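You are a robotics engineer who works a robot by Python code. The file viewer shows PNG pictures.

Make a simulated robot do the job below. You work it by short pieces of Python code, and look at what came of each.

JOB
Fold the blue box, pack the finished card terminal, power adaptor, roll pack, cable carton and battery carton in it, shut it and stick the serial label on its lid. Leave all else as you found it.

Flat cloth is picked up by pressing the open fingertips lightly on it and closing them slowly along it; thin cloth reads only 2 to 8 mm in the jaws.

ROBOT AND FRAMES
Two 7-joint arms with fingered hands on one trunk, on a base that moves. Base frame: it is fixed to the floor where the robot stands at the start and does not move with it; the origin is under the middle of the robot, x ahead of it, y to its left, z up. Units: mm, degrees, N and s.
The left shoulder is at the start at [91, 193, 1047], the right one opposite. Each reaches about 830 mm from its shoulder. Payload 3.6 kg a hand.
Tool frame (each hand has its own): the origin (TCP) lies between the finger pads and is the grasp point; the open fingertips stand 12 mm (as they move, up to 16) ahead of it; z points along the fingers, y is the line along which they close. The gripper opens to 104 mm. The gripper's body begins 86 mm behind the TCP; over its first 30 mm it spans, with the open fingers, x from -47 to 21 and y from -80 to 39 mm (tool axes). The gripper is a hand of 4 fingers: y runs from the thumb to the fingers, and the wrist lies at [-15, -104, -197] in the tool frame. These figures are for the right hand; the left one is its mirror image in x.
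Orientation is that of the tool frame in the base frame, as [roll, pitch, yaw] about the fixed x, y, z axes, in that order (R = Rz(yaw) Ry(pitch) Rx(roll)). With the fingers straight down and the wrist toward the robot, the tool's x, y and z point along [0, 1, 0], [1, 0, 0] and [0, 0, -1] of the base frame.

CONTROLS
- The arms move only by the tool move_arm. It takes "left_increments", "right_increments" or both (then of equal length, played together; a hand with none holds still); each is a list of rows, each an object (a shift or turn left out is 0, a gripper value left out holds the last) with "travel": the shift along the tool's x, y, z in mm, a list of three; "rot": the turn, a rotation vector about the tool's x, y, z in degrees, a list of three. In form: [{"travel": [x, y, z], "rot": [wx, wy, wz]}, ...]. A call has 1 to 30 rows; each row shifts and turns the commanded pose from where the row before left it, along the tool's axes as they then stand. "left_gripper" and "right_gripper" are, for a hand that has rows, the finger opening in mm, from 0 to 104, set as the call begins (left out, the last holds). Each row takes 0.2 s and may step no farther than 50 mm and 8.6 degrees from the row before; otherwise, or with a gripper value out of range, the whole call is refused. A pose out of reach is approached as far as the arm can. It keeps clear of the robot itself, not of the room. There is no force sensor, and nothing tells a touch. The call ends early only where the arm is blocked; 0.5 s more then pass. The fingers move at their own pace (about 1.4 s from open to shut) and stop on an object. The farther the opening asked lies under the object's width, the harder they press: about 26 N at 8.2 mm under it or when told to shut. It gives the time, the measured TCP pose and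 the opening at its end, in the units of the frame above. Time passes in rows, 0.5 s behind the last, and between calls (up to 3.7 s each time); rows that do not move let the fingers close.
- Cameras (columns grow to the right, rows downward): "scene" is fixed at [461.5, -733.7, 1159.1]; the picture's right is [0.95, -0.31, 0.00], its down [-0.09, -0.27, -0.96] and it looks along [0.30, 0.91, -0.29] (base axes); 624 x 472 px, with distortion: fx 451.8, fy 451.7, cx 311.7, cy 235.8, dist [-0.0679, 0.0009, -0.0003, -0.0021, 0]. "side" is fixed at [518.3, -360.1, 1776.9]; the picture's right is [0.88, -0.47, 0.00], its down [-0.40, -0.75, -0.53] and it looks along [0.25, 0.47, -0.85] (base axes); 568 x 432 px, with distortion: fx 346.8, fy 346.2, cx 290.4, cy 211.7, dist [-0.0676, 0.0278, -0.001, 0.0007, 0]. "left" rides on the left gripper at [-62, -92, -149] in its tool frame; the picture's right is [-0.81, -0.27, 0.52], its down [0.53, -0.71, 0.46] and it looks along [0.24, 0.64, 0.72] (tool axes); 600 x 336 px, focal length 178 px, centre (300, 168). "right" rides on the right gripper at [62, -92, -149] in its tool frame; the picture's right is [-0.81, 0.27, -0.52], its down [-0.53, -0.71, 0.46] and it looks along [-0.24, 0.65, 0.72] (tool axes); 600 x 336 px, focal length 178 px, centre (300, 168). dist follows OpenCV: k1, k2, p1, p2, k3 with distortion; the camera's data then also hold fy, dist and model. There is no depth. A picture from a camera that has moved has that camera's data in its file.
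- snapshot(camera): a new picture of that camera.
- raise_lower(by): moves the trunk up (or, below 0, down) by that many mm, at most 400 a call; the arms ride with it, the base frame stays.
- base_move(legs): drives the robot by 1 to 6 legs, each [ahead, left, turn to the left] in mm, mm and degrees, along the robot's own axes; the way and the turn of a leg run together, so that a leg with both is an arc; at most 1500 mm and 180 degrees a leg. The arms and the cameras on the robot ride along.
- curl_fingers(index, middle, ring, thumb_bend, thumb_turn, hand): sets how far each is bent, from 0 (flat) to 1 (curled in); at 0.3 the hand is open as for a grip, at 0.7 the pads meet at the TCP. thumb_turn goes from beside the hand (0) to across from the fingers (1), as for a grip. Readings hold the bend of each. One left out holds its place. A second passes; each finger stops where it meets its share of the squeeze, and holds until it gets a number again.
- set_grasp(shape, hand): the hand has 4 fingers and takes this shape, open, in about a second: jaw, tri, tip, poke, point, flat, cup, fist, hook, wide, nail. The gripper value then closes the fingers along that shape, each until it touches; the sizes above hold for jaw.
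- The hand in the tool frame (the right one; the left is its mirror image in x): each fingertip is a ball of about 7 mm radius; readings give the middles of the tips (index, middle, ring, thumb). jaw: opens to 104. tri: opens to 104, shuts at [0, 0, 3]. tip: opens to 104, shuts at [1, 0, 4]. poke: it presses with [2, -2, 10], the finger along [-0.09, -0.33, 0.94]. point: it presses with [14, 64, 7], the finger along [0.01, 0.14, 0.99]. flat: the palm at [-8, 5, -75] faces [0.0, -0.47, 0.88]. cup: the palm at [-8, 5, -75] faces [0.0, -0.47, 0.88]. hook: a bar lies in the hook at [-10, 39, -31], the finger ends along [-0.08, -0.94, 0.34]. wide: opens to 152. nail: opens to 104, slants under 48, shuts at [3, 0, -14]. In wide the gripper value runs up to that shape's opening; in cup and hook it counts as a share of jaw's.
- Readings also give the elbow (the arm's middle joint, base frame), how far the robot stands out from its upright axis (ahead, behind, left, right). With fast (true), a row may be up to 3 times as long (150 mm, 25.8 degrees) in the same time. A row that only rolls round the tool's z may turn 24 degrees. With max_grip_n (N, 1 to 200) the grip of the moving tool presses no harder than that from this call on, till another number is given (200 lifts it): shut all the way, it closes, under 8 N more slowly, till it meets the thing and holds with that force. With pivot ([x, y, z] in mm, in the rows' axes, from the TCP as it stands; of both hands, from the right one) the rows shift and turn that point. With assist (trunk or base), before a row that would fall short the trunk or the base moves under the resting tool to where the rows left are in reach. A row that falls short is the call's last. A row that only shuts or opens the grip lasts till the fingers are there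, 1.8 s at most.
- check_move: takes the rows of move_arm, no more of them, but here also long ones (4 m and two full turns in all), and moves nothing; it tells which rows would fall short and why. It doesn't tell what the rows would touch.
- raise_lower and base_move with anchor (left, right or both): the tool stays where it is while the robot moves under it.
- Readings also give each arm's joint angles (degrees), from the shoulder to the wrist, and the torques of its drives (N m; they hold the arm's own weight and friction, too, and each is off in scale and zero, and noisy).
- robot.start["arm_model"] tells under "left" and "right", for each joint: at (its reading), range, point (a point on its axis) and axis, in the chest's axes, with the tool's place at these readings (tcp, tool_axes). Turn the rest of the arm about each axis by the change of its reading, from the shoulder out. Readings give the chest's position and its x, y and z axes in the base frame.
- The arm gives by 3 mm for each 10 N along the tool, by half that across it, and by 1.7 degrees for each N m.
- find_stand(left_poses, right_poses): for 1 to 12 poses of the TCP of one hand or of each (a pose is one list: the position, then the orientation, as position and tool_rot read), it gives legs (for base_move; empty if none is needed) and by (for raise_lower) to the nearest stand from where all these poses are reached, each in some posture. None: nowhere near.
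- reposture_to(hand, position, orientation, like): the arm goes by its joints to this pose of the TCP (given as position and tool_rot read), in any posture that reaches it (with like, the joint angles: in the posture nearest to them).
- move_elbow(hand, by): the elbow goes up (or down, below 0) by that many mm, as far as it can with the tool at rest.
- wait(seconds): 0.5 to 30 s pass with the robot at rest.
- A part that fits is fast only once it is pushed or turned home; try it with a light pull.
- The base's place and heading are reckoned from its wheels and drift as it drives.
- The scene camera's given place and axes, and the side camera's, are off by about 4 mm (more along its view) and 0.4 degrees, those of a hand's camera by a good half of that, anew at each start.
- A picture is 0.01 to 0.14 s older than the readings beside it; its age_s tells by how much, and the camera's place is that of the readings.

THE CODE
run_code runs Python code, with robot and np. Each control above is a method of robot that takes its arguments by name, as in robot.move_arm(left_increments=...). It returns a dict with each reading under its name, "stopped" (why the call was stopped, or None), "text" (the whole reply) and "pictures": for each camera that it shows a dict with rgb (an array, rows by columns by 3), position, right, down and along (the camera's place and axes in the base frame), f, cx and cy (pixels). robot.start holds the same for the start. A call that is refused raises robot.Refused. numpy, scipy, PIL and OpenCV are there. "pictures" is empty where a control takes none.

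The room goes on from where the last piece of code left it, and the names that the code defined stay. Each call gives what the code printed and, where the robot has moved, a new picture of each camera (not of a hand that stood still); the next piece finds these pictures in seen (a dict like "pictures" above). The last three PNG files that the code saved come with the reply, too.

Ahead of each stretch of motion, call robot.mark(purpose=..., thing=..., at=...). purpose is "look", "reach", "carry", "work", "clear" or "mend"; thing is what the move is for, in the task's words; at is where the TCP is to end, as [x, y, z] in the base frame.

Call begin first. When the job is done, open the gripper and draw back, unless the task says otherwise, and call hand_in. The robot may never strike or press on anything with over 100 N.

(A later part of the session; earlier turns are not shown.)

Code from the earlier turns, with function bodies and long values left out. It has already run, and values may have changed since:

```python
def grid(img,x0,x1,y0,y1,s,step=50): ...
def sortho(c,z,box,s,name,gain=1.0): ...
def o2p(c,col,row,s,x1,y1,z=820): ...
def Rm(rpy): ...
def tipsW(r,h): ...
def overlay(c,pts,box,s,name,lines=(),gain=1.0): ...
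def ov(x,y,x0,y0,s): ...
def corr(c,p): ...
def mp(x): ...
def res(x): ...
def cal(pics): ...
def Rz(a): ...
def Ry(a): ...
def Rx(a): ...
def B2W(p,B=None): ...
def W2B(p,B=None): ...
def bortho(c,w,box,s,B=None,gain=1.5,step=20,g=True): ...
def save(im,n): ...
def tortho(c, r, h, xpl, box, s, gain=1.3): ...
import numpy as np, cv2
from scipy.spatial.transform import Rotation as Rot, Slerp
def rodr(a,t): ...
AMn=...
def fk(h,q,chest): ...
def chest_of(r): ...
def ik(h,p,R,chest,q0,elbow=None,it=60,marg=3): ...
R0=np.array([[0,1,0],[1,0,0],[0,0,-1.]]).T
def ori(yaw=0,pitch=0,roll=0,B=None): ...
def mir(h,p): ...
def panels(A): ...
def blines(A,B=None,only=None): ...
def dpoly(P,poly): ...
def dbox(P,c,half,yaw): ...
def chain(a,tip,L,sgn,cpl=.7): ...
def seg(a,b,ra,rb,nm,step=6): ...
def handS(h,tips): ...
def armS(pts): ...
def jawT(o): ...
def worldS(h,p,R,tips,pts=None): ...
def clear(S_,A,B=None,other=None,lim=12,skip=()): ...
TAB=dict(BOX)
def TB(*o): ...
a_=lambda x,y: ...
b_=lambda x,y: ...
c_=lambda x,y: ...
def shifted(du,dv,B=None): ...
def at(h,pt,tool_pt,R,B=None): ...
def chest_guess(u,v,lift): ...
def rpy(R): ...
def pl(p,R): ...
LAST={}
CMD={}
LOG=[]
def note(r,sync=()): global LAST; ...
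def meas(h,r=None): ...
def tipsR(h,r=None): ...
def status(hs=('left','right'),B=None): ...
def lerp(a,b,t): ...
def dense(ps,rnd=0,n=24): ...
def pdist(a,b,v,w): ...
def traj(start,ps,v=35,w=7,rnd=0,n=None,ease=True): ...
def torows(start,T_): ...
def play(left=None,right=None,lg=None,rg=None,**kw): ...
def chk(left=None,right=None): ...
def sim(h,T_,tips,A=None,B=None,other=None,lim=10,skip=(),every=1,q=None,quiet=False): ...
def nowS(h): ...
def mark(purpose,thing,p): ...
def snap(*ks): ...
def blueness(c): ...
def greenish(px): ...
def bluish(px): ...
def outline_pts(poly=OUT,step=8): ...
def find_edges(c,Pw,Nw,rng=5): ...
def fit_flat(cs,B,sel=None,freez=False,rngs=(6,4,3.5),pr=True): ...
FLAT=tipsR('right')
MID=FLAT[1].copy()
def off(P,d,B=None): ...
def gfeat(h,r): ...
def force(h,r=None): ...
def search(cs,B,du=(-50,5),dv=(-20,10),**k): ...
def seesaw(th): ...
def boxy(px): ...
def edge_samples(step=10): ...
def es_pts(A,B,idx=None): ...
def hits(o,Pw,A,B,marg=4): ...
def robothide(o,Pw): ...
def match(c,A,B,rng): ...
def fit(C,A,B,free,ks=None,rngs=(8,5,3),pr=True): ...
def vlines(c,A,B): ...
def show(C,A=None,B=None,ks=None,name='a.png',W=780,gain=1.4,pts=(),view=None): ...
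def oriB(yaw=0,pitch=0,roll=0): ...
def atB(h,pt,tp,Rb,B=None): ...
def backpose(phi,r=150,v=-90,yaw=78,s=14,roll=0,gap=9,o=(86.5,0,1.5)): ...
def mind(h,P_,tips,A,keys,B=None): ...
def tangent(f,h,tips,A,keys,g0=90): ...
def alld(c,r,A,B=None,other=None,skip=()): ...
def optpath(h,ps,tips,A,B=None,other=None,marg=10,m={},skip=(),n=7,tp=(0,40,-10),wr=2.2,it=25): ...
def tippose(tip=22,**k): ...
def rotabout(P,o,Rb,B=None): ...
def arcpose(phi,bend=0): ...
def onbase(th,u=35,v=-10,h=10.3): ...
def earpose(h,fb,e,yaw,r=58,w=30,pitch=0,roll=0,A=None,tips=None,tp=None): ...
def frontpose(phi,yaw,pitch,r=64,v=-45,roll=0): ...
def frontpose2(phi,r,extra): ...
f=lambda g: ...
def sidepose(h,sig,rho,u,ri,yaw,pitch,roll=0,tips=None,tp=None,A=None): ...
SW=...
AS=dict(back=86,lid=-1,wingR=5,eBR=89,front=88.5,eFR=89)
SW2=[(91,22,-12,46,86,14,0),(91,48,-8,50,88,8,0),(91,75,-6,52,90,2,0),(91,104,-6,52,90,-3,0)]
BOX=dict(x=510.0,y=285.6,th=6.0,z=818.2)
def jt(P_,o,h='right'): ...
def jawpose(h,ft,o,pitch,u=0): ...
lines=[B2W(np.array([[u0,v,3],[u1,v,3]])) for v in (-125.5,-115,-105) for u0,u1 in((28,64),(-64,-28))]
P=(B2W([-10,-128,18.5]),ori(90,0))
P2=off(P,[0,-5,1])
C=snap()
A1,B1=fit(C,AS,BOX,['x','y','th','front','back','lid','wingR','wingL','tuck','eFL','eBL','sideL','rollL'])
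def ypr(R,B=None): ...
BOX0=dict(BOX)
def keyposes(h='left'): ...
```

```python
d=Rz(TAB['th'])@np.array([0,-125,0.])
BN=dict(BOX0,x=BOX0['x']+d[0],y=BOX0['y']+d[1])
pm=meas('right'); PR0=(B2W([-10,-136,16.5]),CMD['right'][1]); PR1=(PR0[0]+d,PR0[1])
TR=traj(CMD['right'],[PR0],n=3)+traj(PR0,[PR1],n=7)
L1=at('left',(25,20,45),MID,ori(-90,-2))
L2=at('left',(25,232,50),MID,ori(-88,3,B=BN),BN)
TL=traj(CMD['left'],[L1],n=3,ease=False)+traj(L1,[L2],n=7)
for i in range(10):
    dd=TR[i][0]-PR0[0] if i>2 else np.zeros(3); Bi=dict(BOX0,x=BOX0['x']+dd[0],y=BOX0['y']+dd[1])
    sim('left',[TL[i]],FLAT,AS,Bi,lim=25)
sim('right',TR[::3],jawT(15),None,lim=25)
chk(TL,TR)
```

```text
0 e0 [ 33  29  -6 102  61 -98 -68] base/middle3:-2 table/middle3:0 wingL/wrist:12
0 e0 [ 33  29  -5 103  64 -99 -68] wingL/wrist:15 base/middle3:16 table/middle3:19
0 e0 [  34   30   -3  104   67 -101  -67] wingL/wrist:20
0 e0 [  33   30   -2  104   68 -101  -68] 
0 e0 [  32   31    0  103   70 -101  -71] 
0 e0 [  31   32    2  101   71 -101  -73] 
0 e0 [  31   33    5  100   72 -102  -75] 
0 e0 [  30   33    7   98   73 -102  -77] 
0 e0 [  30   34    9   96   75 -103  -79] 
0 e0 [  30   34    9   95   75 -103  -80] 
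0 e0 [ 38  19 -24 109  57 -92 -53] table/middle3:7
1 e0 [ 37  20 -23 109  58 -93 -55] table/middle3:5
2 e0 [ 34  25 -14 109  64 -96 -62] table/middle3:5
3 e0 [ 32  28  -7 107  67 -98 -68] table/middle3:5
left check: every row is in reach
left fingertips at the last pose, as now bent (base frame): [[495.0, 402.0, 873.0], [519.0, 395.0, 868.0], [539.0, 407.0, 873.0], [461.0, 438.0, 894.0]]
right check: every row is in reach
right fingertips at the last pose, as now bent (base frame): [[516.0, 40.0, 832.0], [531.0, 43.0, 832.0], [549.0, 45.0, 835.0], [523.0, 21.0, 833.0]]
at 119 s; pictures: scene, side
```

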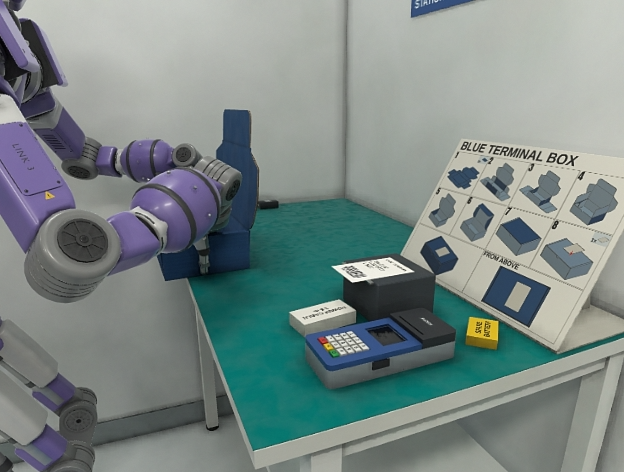

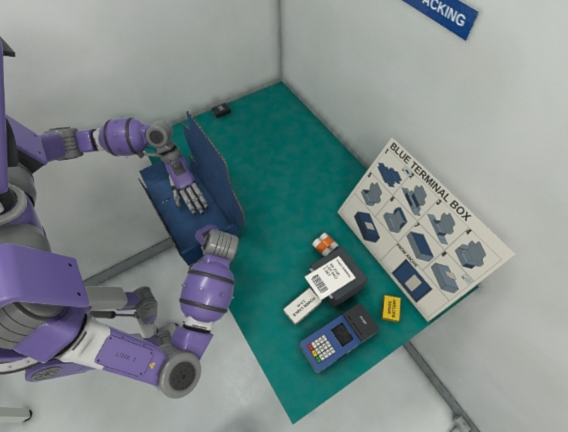

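```python
mark('carry','blue box',PR1)
play(left=TL,right=TR); status(B=BN)
C=snap()
A1,B1=fit(C,AS,BN,['x','y','th','front','back','eFL','eBL','sideL'])
show(C,A1,B1,view=dict(scene=(90,70,400,340),side=(100,70,370,330)))
```

```text
left tcp [  8.6 337.1  26.7] meas-cmd [-2.5  0.5  1. ] rot [-0.   0.1 -0.1] flat open 96.2 bend [0.0, 0.0, 0.01, 0.32, 0.0]
   tips [[-0.3, 241.9, 55.1], [22.5, 232.0, 52.9], [43.8, 243.2, 55.8], [-31.2, 281.4, 76.5]] tool [[12.1, 96.2, -23.4], [-10.4, 106.7, -20.7], [-32.1, 96.4, -24.1], [41.7, 56.9, -46.8]]
   q [ 31  59 -16  96  98 -77 -78] tq [9.29, 9.14, 6.86, 3.01, 0.87, 0.2, 0.34] elbow [-426.   364.1  242.3]
right tcp [  -8.8 -136.9   15.5] meas-cmd [ 1.2 -0.9 -1. ] rot [ 0.1  0.1 -0. ] jaw open 12.4 bend [0.63, 0.63, 0.63, 0.72, 1.0]
   tips [[-16.3, -119.4, 12.4], [1.5, -119.0, 14.0], [18.9, -119.9, 16.7], [-9.2, -138.2, 14.7]] tool [[7.5, 17.6, 3.1], [-10.3, 17.9, 1.5], [-27.7, 17.0, -1.2], [0.4, -1.3, 0.8]]
   q [ 39  47 -28 106  82 -78 -62] tq [7.16, 6.88, 5.32, 1.55, -0.29, -0.33, 0.03] elbow [-390.  -503.3  202.1]
t 121.8 chest [-494.6  -89.4  413.9] bow 22.6 base [129.5, 174.8, 4.2]
x=525.3(0.2) y=165.0(0.3) th=3.2(0.1) front=89.1(0.3) back=86.2(0.1) eFL=-1.3(0.5) eBL=1.5(0.7) sideL=0.7(0.2) n [200, 308, 272, 210] med 0.65
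at 122 s; pictures: scene, right, left, side, a.png
```

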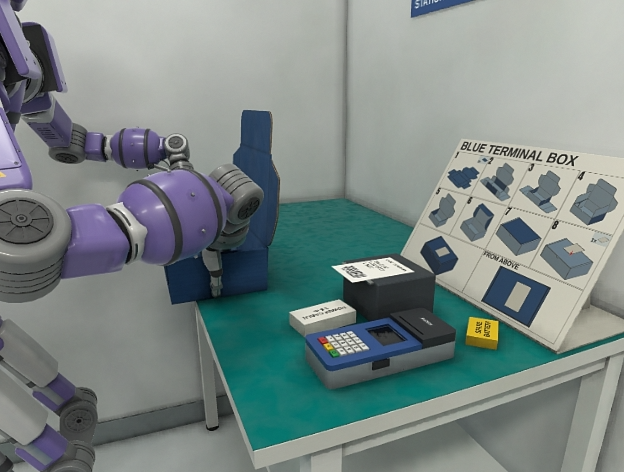

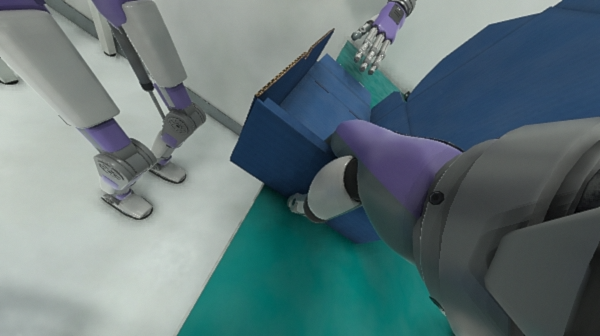

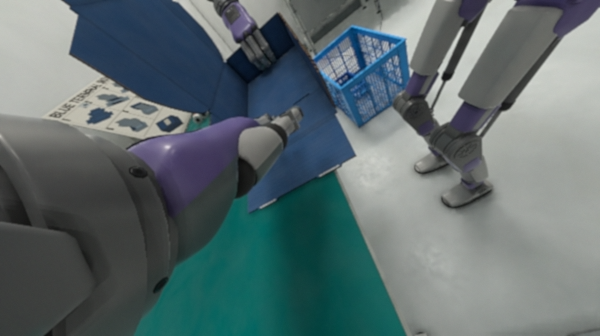

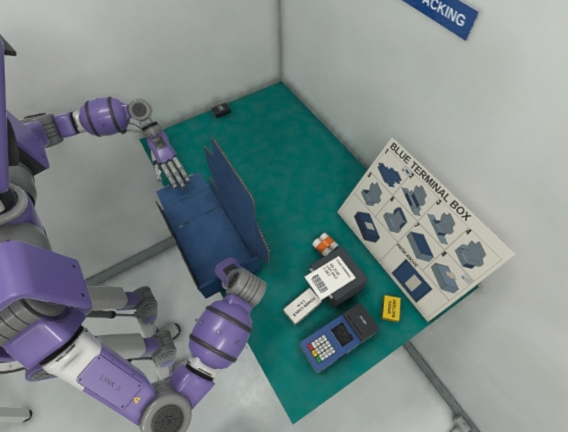

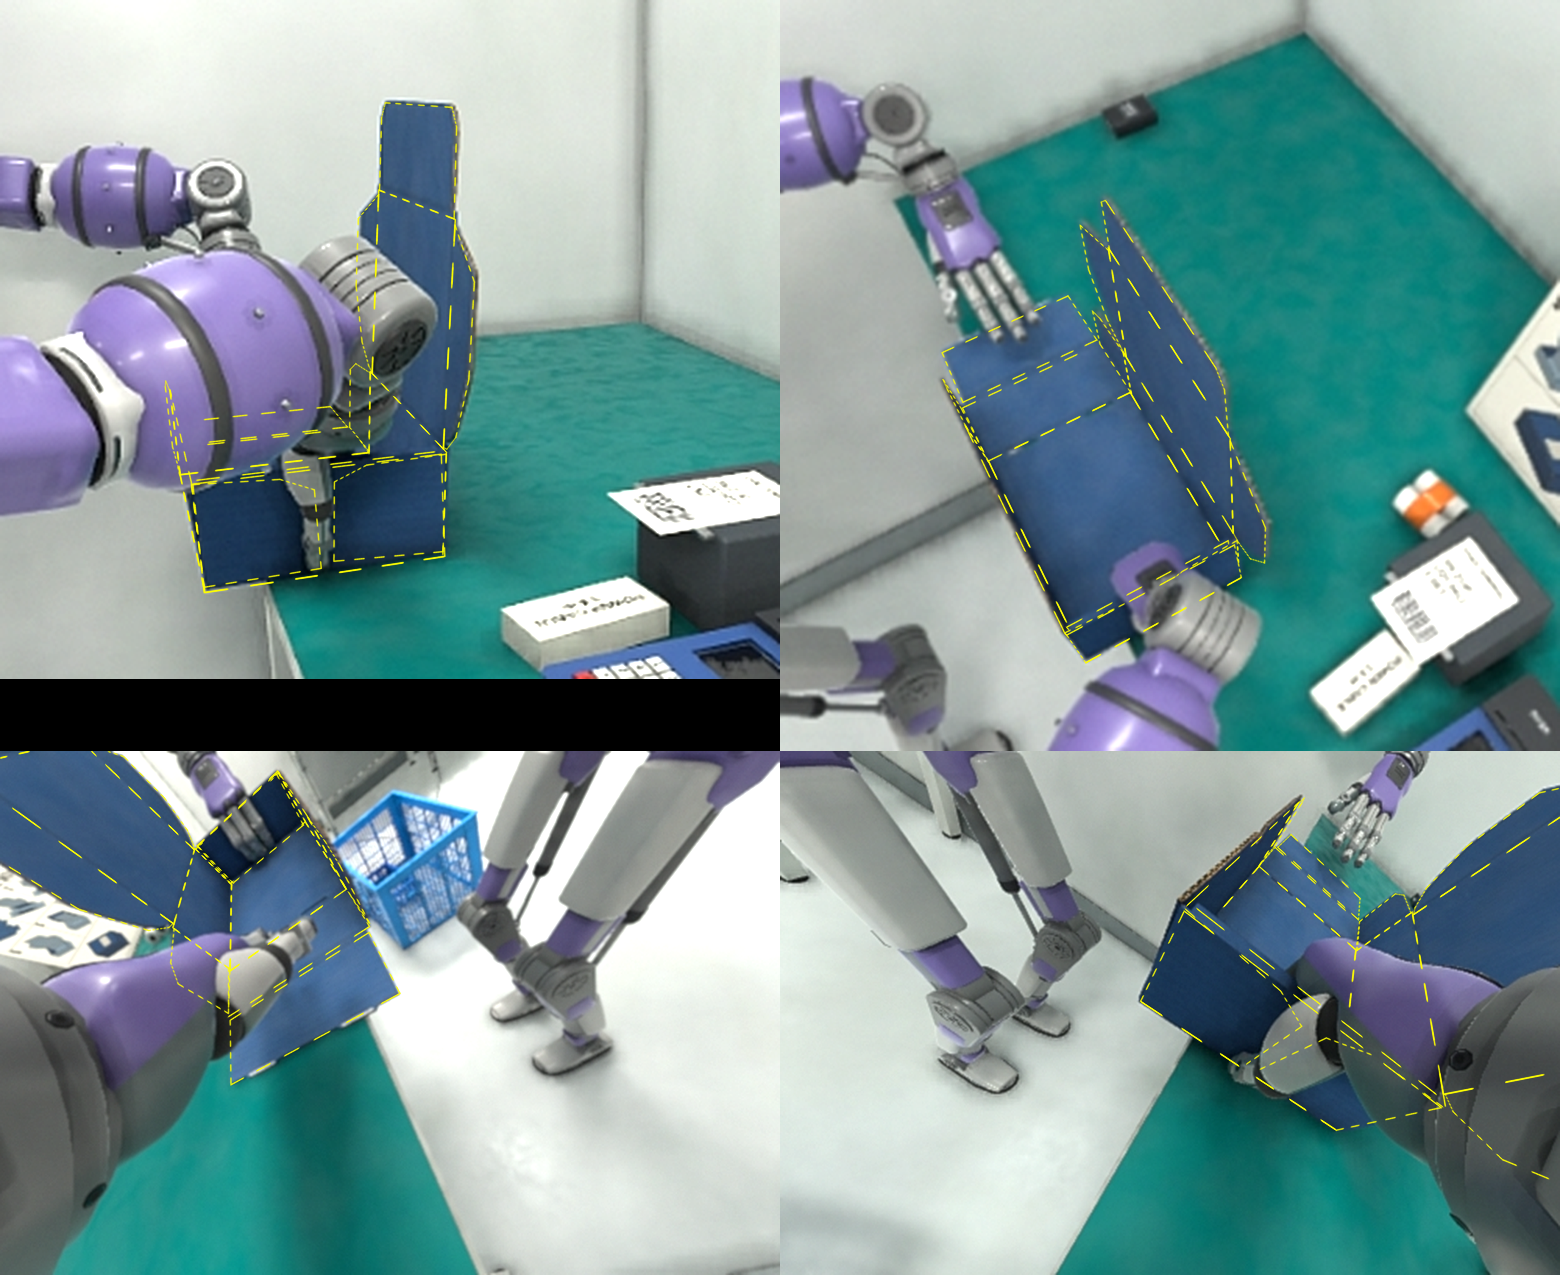

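```python
BOX.update(B1); AS.update(front=89,back=86.2)
print(W2B([BOX['x'],BOX['y'],BOX['z']],TAB))
Ra=off(CMD['right'],[0,7,0])
Rb=(B2W([-6,-127,104]),ori(88,0)); Rc=(B2W([10,-80,104]),ori(84,0)); Rd=(B2W([15,-12,45]),ori(80,0)); Re=(B2W([15,-12,6.5]),ori(80,0))
TR=traj(CMD['right'],[Ra],n=3)+traj(Ra,[Rb,Rc,Rd],v=38,rnd=14,ease=False)+traj(Rd,[off(Re,[0,0,16])],n=1)+traj(off(Re,[0,0,16]),[Re],n=2)
Pe,Ae,dd=earpose('left',1,-14,95,52,28,5)
print(W2B(Pe[0]+Pe[1]@mir('left',MID)))
La=at('left',(75,236,40),MID,ori(-92,4)); Lb=at('left',(135,232,32),MID,ori(-95,5))
TL=traj(CMD['left'],[La,Lb,Pe],rnd=25,n=len(TR))
print(len(TR))
sim('right',TR,jawT(42),AS,lim=12)
sim('left',TL,FLAT,AS,lim=14)
chk(TL,TR)
```

```text
[-139.  -126.6   -1.8]
[134.9 170.6  28. ]
12
0 e0 [ 31  28  -7 107  67 -98 -68] base/middle3:2 innerR/index1:3 table/middle3:5 sideR/palm:7 eFR/index1:11 eBR/palm:11
1 e0 [ 31  28  -8 107  67 -98 -67] base/middle3:2 table/middle3:5 innerR/index1:5 sideR/palm:8
2 e0 [ 31  28  -8 107  67 -98 -67] base/middle3:2 table/middle3:5 innerR/palm:6 sideR/palm:9
3 e0 [  34   29   -7  112   69 -101  -60] 
4 e0 [  37   29   -6  116   71 -104  -53] 
5 e0 [  41   28  -10  117   69 -103  -46] sideR/thumb3:11 innerR/thumb3:11
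6 e0 [ 42  25 -15 116  64 -99 -42] 
7 e0 [ 41  22 -19 114  59 -95 -41] 
8 e0 [ 40  19 -23 111  54 -90 -40] 
9 e0 [ 38  19 -24 109  53 -87 -43] base/middle3:8 table/middle3:11
10 e0 [ 38  19 -24 108  52 -86 -44] base/middle3:0 table/middle3:3
11 e0 [ 37  19 -24 107  52 -85 -45] base/middle3:-8 table/middle3:-5
0 e0 [  31   34    8   93   75 -103  -81] 
1 e0 [  36   34    5   88   74 -103  -84] 
2 e0 [  41   34    2   82   74 -103  -87] 
3 e0 [  46   34   -2   75   74 -103  -90] 
4 e0 [  51   33   -5   68   73 -103  -94] 
5 e0 [  56   33   -8   60   73 -102  -97] 
6 e0 [  62   31  -12   52   72 -101 -101] 
7 e0 [  68   29  -15   42   71  -99 -105] 
8 e0 [  70   27  -17   39   71  -98 -106] 
9 e0 [  68   26  -17   43   72  -97 -103] 
10 e0 [  67   26  -18   47   72  -96 -100] eBL/thumb3:13
11 e0 [ 66  25 -18  48  72 -96 -99] eBL/thumb3:7
left check: every row is in reach
left fingertips at the last pose, as now bent (base frame): [[627.0, 355.0, 850.0], [648.0, 344.0, 847.0], [671.0, 352.0, 850.0], [599.0, 397.0, 870.0]]
right check: every row is in reach
right fingertips at the last pose, as now bent (base frame): [[536.0, 172.0, 821.0], [554.0, 170.0, 822.0], [571.0, 167.0, 825.0], [541.0, 152.0, 823.0]]
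at 122 s; pictures: scene, side
```

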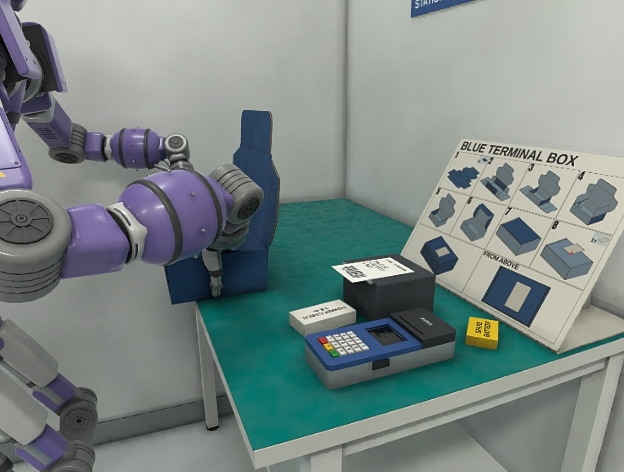

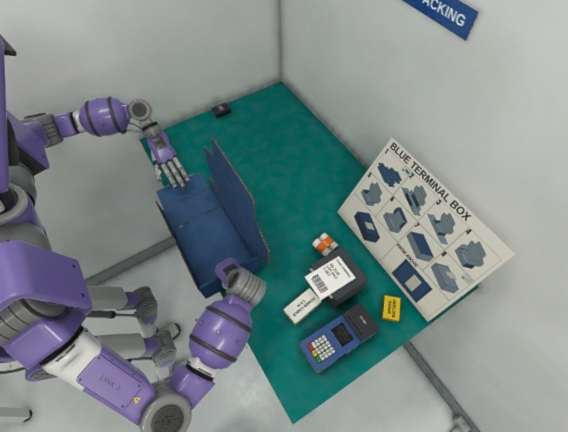

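```python
Rb=(B2W([-6,-127,110]),ori(88,0)); Rc=(B2W([10,-72,110]),ori(84,0))
TR=traj(CMD['right'],[Ra],n=3)+traj(Ra,[Rb,Rc,Rd],v=32,rnd=14,ease=False)+traj(Rd,[off(Re,[0,0,14])],n=1)+traj(off(Re,[0,0,14]),[Re],n=2)
TL=traj(CMD['left'],[La,Lb,Pe],rnd=25,n=len(TR))
mark('reach','blue box',Pe)
play(left=TL,right=TR,rg=42); status(); print(force('right'))
C=snap()
A1,B1=fit(C,AS,BOX,['x','y','th','front','back','eFL','eBL','sideL'])
show(C,A1,B1)
```

```text
left tcp [129.8 275.8  -0.6] meas-cmd [-3.9  0.6 -0.6] rot [0.1 0.3 0.2] flat open 96.2 bend [0.0, 0.0, 0.01, 0.32, 0.0]
   tips [[110.1, 183.3, 31.0], [131.6, 170.8, 29.1], [154.1, 179.5, 31.5], [84.1, 226.8, 51.1]] tool [[12.1, 96.2, -23.4], [-10.4, 106.7, -20.7], [-32.1, 96.4, -24.1], [41.7, 56.9, -46.8]]
   q [ 68  30 -32  48  84 -90 -97] tq [16.49, 4.5, 4.81, 3.92, 1.08, -0.12, 0.3] elbow [-260.5  247.1  230.2]
right tcp [ 16.5 -11.4  16.2] meas-cmd [1.5 0.6 9.7] rot [ 0.1 -0.4 -0.1] jaw open 42.8 bend [0.56, 0.55, 0.54, 0.51, 1.0]
   tips [[15.4, 15.0, 12.7], [32.3, 13.4, 11.9], [48.6, 11.7, 16.6], [11.9, -41.7, 13.1]] tool [[5.7, 25.8, 3.6], [-11.2, 27.1, 4.5], [-27.6, 28.4, -0.1], [-0.8, -30.7, 3.0]]
   q [ 47  32 -40 108  61 -73 -35] tq [1.17, 4.22, -0.46, -2.68, -1.14, -0.98, -0.22] elbow [-343.  -429.8  164.9]
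t 125.2 chest [-497.3  -90.7  414.9] bow 22.5 base [129.5, 174.8, 4.2]
[-2.9 -2.9 24. ]
x=525.0(0.1) y=167.9(0.3) th=3.0(0.1) front=87.5(0.1) back=86.1(0.1) eFL=-1.7(0.4) eBL=2.1(0.5) sideL=0.8(0.1) n [227, 256, 273, 189] med 0.74
at 125 s; pictures: scene, right, left, side, a.png
```

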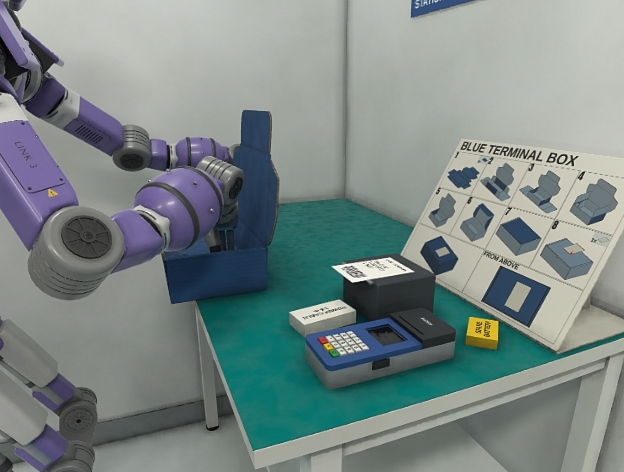

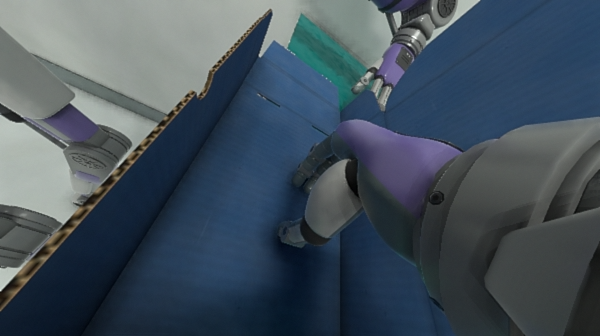

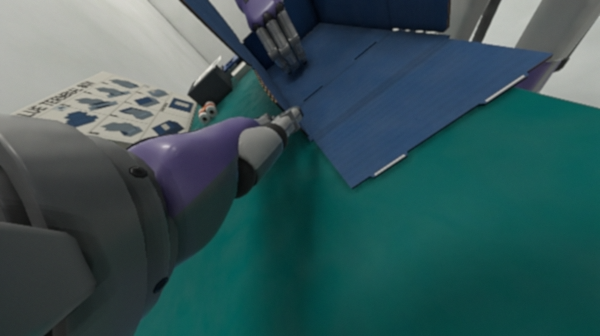

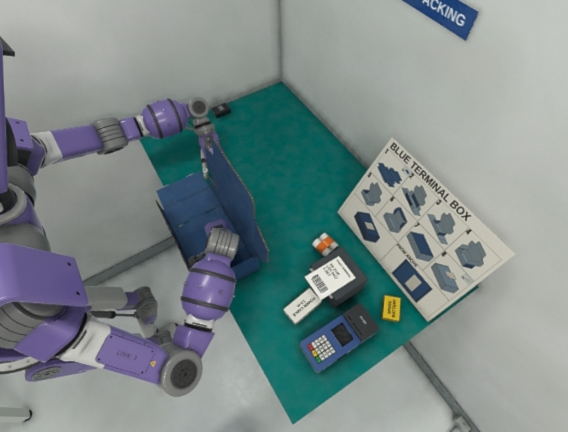

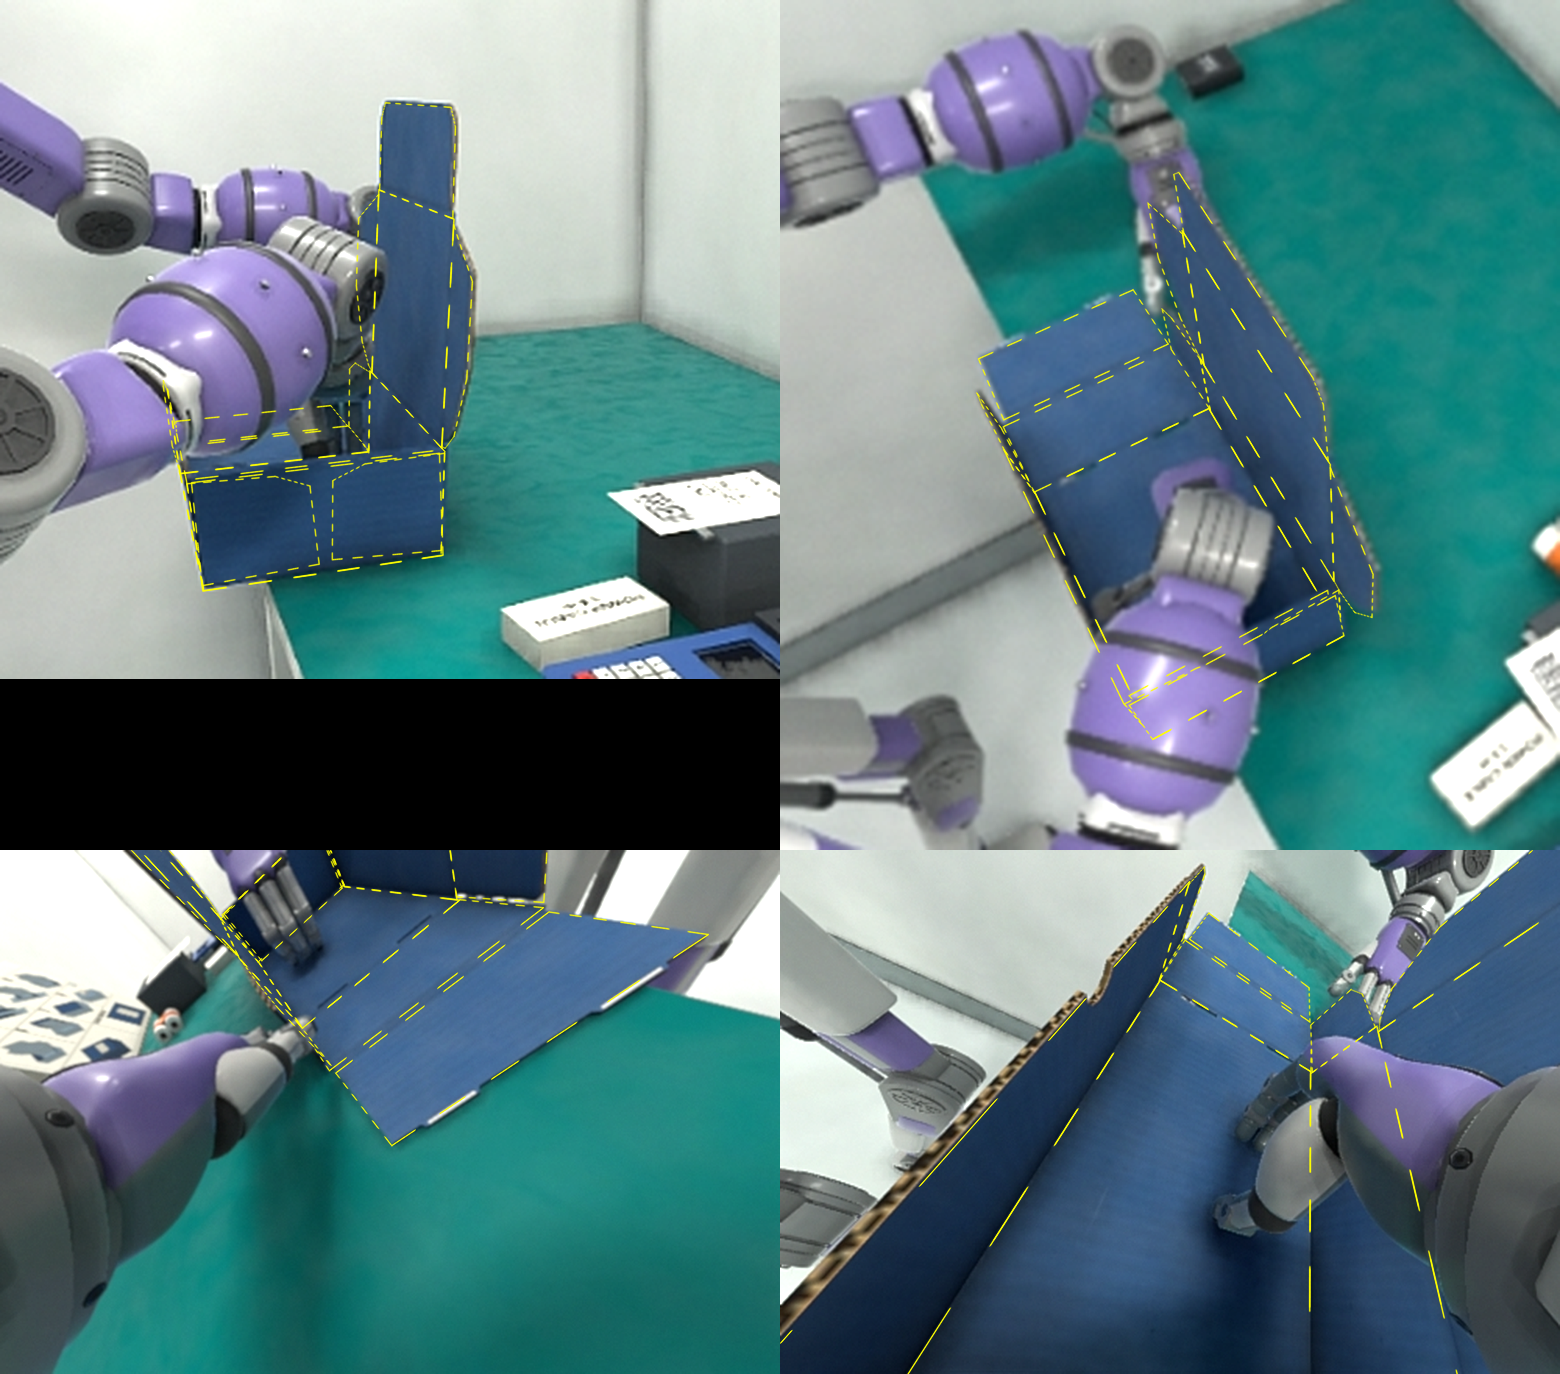

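```python
BOX.update(B1); AS.update(front=88,back=86.1)
EB=[(0,94,53),(30,90,54),(60,80,56),(95,68,58),(114,62,59),(130,58,60)]
K=[earpose('left',1,e,y,r,28,5) for e,y,r in EB]
for k in K: print(np.round(W2B(k[0][0]+k[0][1]@mir('left',MID))),clear(worldS('left',*k[0],FLAT),k[1],None,nowS('right'),12))
TL=traj(CMD['left'],[k[0] for k in K],v=20,w=5,rnd=10); TL+=[TL[-1]]
Lw=at('left',(-10,182,42),MID,ori(-60,10))
TL2=traj(TL[-1],[at('left',(12,140,32),MID,ori(-58,6)),Lw],v=30,rnd=10)
print(len(TL),len(TL2))
sim('left',TL2,FLAT,dict(AS,eBL=88),other=nowS('right'),lim=12)
chk(TL+TL2)
overlay(C['left'],[],(220,0,400,110),6,'b.png',[],2.2)
```

```text
[117. 182.  28.] eBL/index3:0
[ 78. 186.  28.] eBL/index3:0
[ 45. 168.  28.] eBL/index3:0
[ 28. 133.  28.] eBL/middle3:0
[ 29. 113.  28.] eBL/middle3:0
[35. 97. 28.] eBL/middle3:0
14 5
0 e0 [ 13  29  -3 120  57 -74 -42] eBL/middle2:-9
1 e0 [  9  29   2 121  60 -75 -46] eBL/middle3:-7 eFL/thumb1:11
2 e0 [  6  29   8 121  65 -76 -52] eFL/thumb2:5 eBL/middle3:11
3 e0 [  4  28  14 119  71 -78 -58] eFL/thumb2:-1
4 e0 [  3  28  16 118  73 -79 -61] eFL/thumb3:-3
left check: every row is in reach
left fingertips at the last pose, as now bent (base frame): [[479.0, 347.0, 863.0], [503.0, 350.0, 861.0], [517.0, 370.0, 864.0], [432.0, 366.0, 879.0]]
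at 125 s; pictures: scene, side, b.png
```

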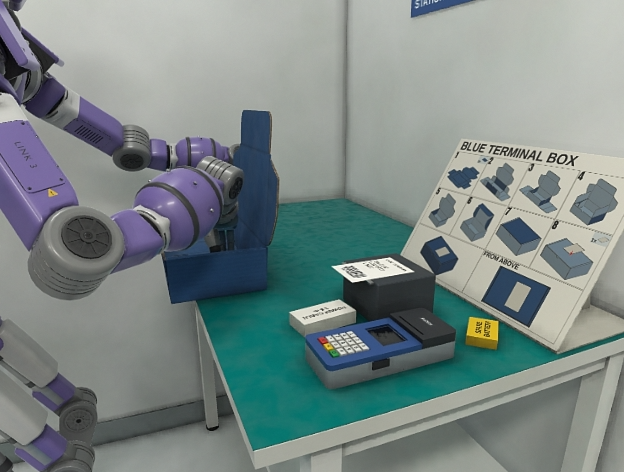

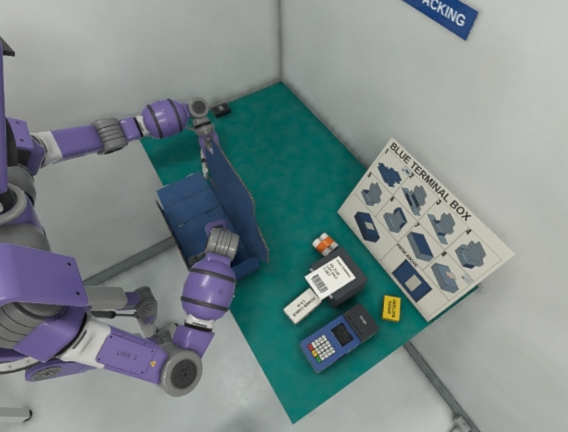

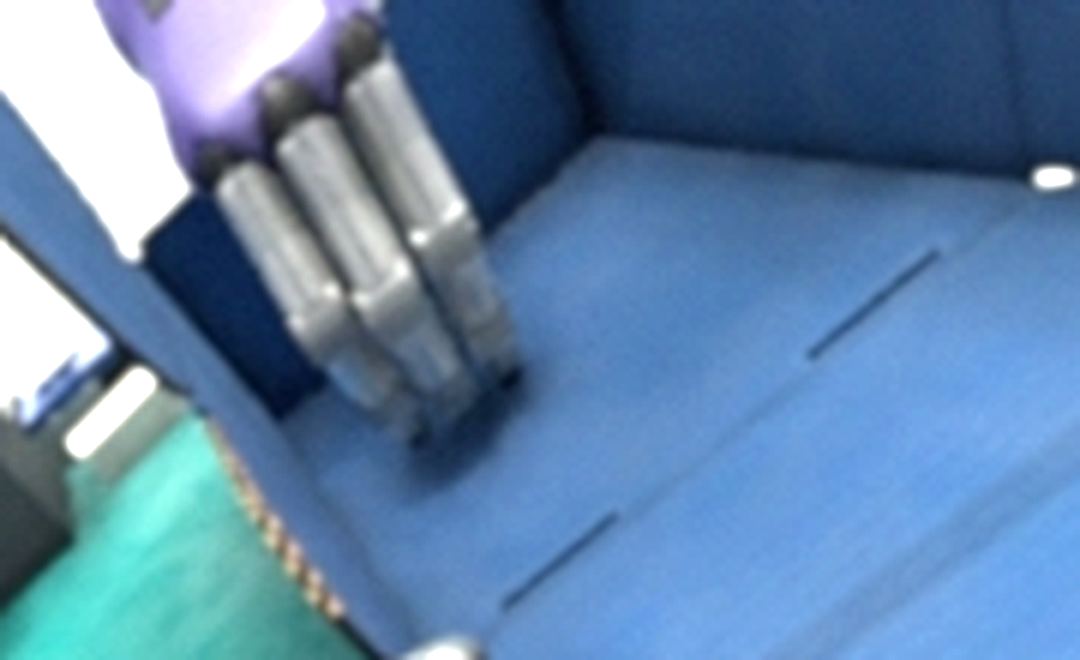

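```python
Lw=at('left',(10,190,38),MID,ori(-60,8))
TL2=traj(TL[-1],[at('left',(20,140,31),MID,ori(-58,6)),Lw],v=28,rnd=10)
mark('work','blue box',TL[-1])
play(left=TL+TL2); status()
C=snap()
A1,B1=fit(C,dict(AS,eBL=87),BOX,['x','y','th','front','back','eFL','eBL','sideL'])
show(C,A1,B1)
```

```text
left tcp [-53.9 274.2   3.9] meas-cmd [-3.7  0.6 -0.7] rot [ 0.   0.1 -0. ] flat open 0.0 bend [0.0, 0.0, 0.01, 0.32, 0.0]
   tips [[-17.7, 188.0, 42.0], [7.3, 191.2, 38.7], [20.1, 210.5, 41.0], [-65.0, 210.2, 58.1]] tool [[11.8, 97.1, -25.0], [-11.4, 106.3, -20.4], [-32.1, 96.4, -24.1], [41.7, 56.9, -46.8]]
   q [  4  60  -6 116  87 -48 -52] tq [5.65, 8.3, 5.9, 3.18, 0.69, 0.54, 0.29] elbow [-499.9  370.6  247.3]
right tcp [ 16.7 -14.5  16. ] meas-cmd [1.4 0.3 9.5] rot [-0.2 -0.3 -0. ] jaw open 43.1 bend [0.56, 0.55, 0.54, 0.53, 1.0]
   tips [[15.8, 12.0, 13.4], [32.4, 10.2, 13.7], [48.7, 8.8, 16.1], [11.9, -44.1, 13.0]] tool [[5.4, 26.0, 2.5], [-11.3, 27.0, 2.3], [-27.6, 28.4, -0.1], [-0.3, -30.0, 3.1]]
   q [ 47  32 -40 108  61 -73 -35] tq [2.13, 3.88, -0.17, -2.09, -1.15, -0.63, -0.31] elbow [-341.  -428.7  165.4]
t 130.1 chest [-497.   -90.6  414.5] bow 22.6 base [129.5, 174.8, 4.2]
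x=525.9(0.1) y=166.8(0.3) th=3.1(0.0) front=87.3(0.1) back=86.4(0.1) eFL=-2.0(0.4) eBL=77.1(0.8) sideL=1.2(0.2) n [238, 305, 161, 176] med 0.67
at 130 s; pictures: scene, left, side, a.png
```

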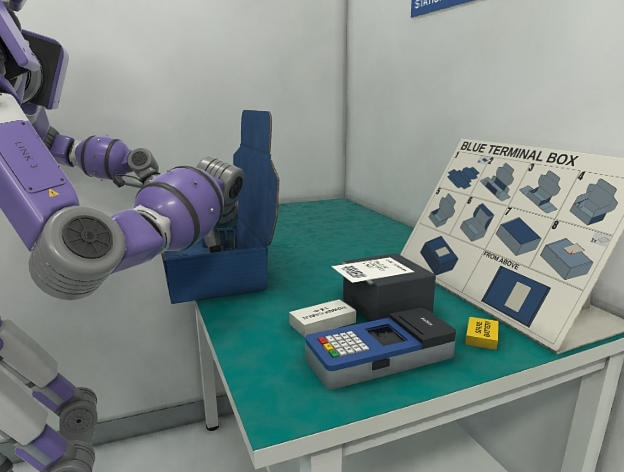

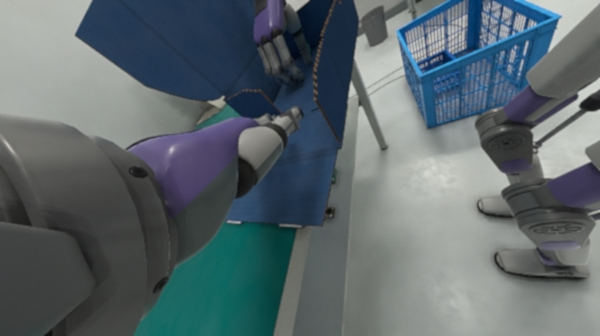

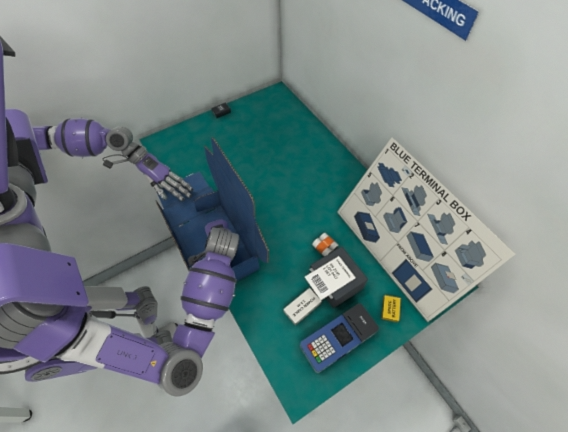

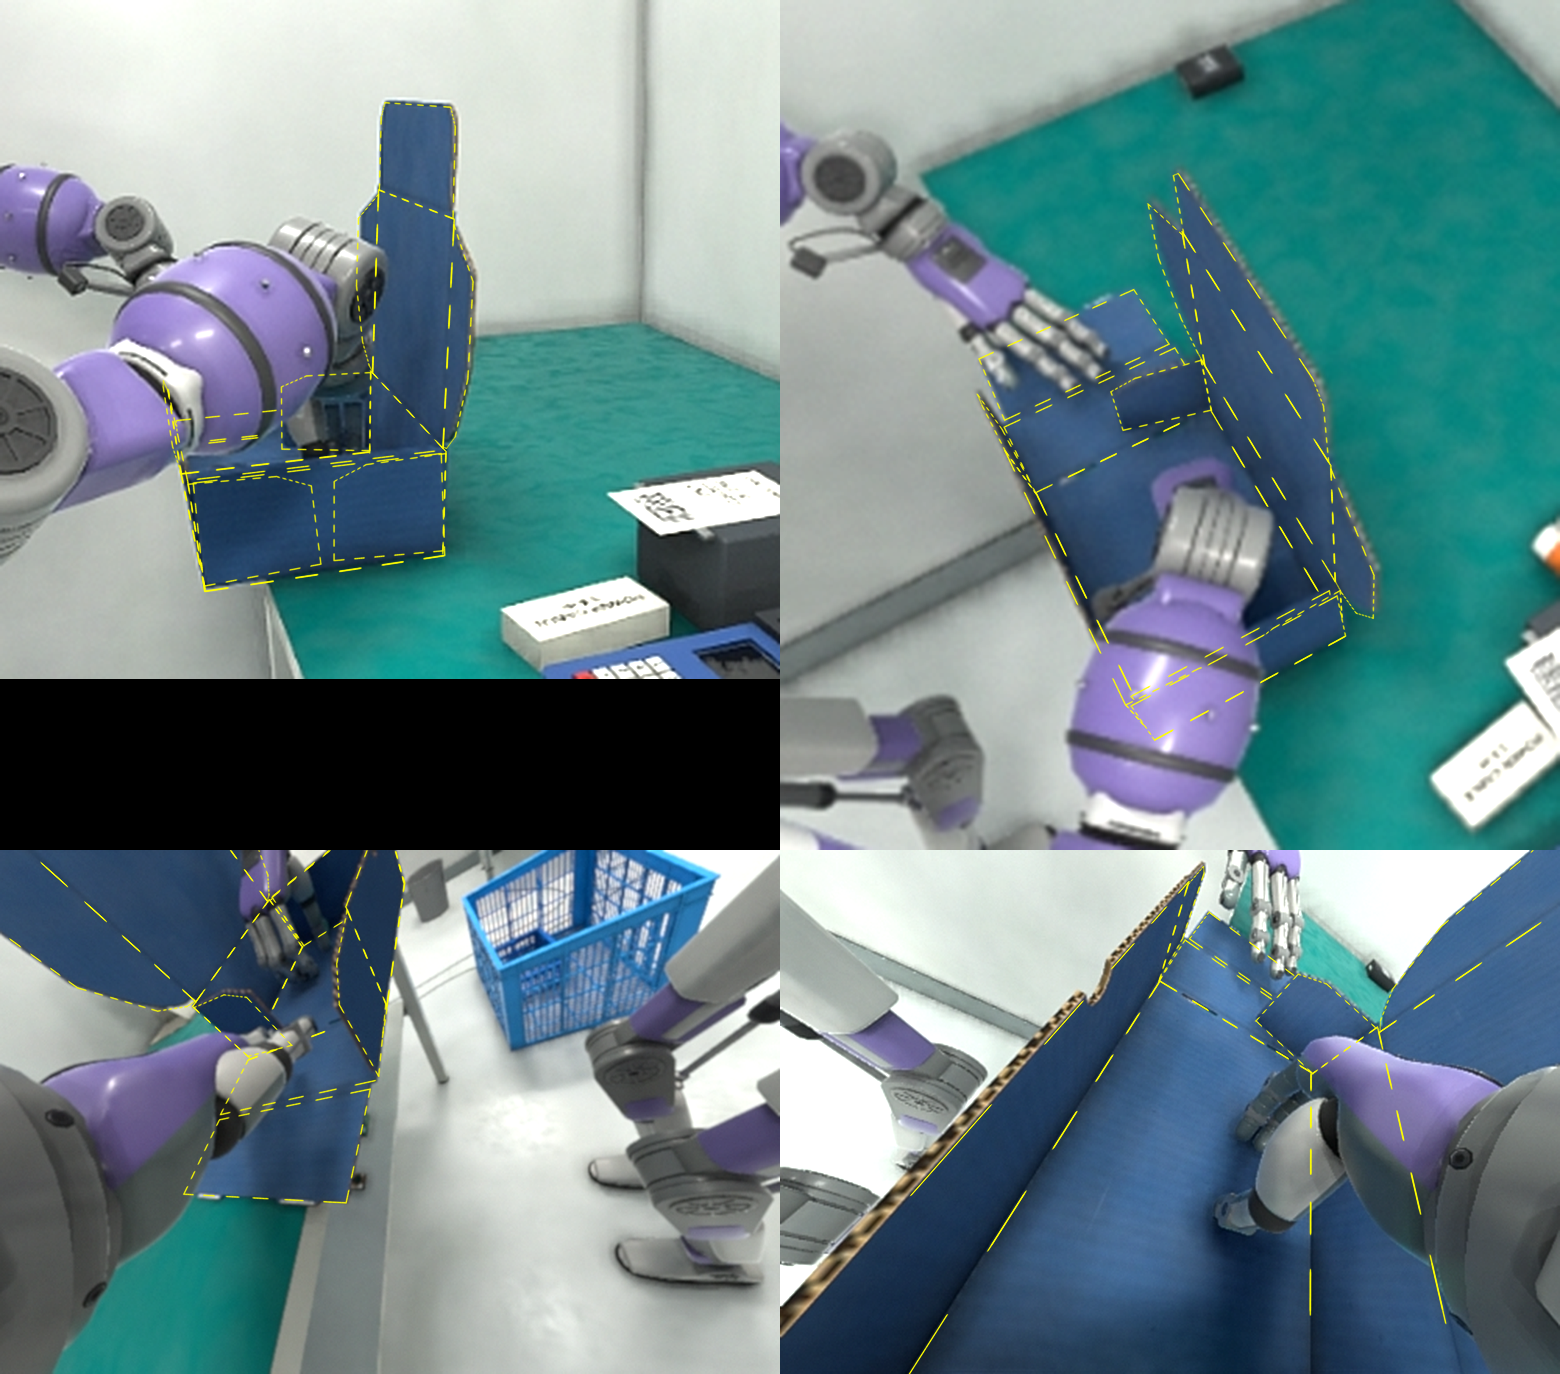

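```python
for k in('left','right','side'):
    fit(C,A1,B1,['eBL'],ks=[k],rngs=(4,3))
ims=[]
for k,bx,s in(('left',(200,60,320,150),6),('right',(270,50,390,140),6)):
    L=[blines(dict(A1,eBL=e),B1,['eBL'])[0] for e in(77,87)]
    ims.append(overlay(C[k],[],bx,s,None,L,2.2))
save(np.hstack(ims),'a.png')
```

```text
eBL=76.9(1.1) n [162] med 0.47
eBL=76.1(1.5) n [174] med 0.45
eBL=81.5(1.8) n [305] med 0.86
at 130 s; pictures: a.png
```

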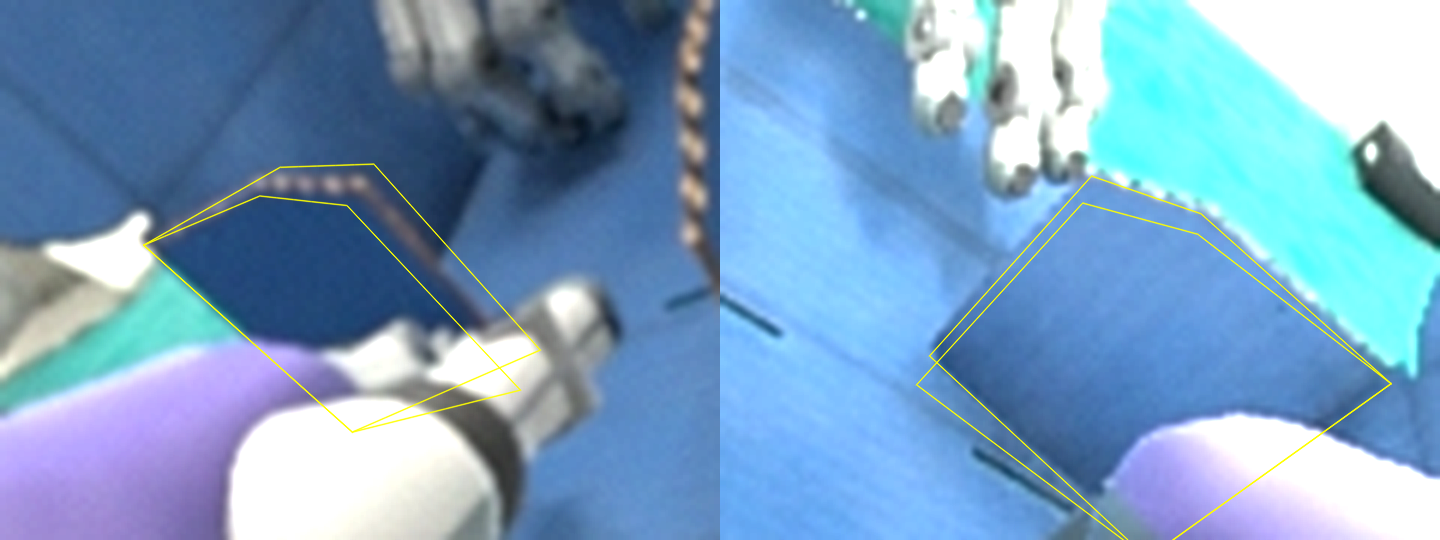

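```python
BOX.update(B1)
K=[earpose('left',1,e,y,r,28,5) for e,y,r in[(84,60,58),(115,58,58),(138,56,58)]]
for k in K: print(np.round(W2B(k[0][0]+k[0][1]@mir('left',MID))),clear(worldS('left',*k[0],FLAT),k[1],None,nowS('right'),15))
TL=traj(CMD['left'],[k[0] for k in K],v=24,rnd=10)
mark('work','blue box',TL[-1])
play(left=TL); status(('left',))
C=snap()
A1,B1=fit(C,dict(AS,eBL=135),BOX,['x','y','th','back','eBL'])
show(C,A1,B1,ks=['left','right'])
```

```text
[ 30. 146.  28.] eBL/index3:0
[ 31. 113.  28.] eBL/middle3:0
[42. 92. 28.] eBL/middle3:0
left tcp [-27.5 171.1  -1.4] meas-cmd [-2.4 -1.2 -1.4] rot [-0.   0.2  0.1] flat open 0.0 bend [0.0, 0.01, 0.01, 0.32, 0.0]
   tips [[15.9, 86.2, 31.8], [39.9, 92.0, 25.6], [51.9, 111.4, 30.7], [-32.3, 104.2, 50.2]] tool [[11.8, 97.1, -25.0], [-11.3, 105.2, -18.1], [-32.1, 96.4, -24.1], [41.7, 56.9, -46.8]]
   q [ 21  46 -23 121  56 -57 -24] tq [7.47, 5.19, 5.35, 5.01, 0.74, 1.06, 0.26] elbow [-455.6  317.1  174.4]
t 131.8 chest [-497.1  -90.5  414.5] bow 22.6 base [129.5, 174.8, 4.2]
x=525.5(0.1) y=167.2(0.3) th=3.2(0.1) back=86.3(0.1) eBL=138.2(1.4) n [248, 282, 127, 156] med 0.77
at 132 s; pictures: scene, left, side, a.png
```

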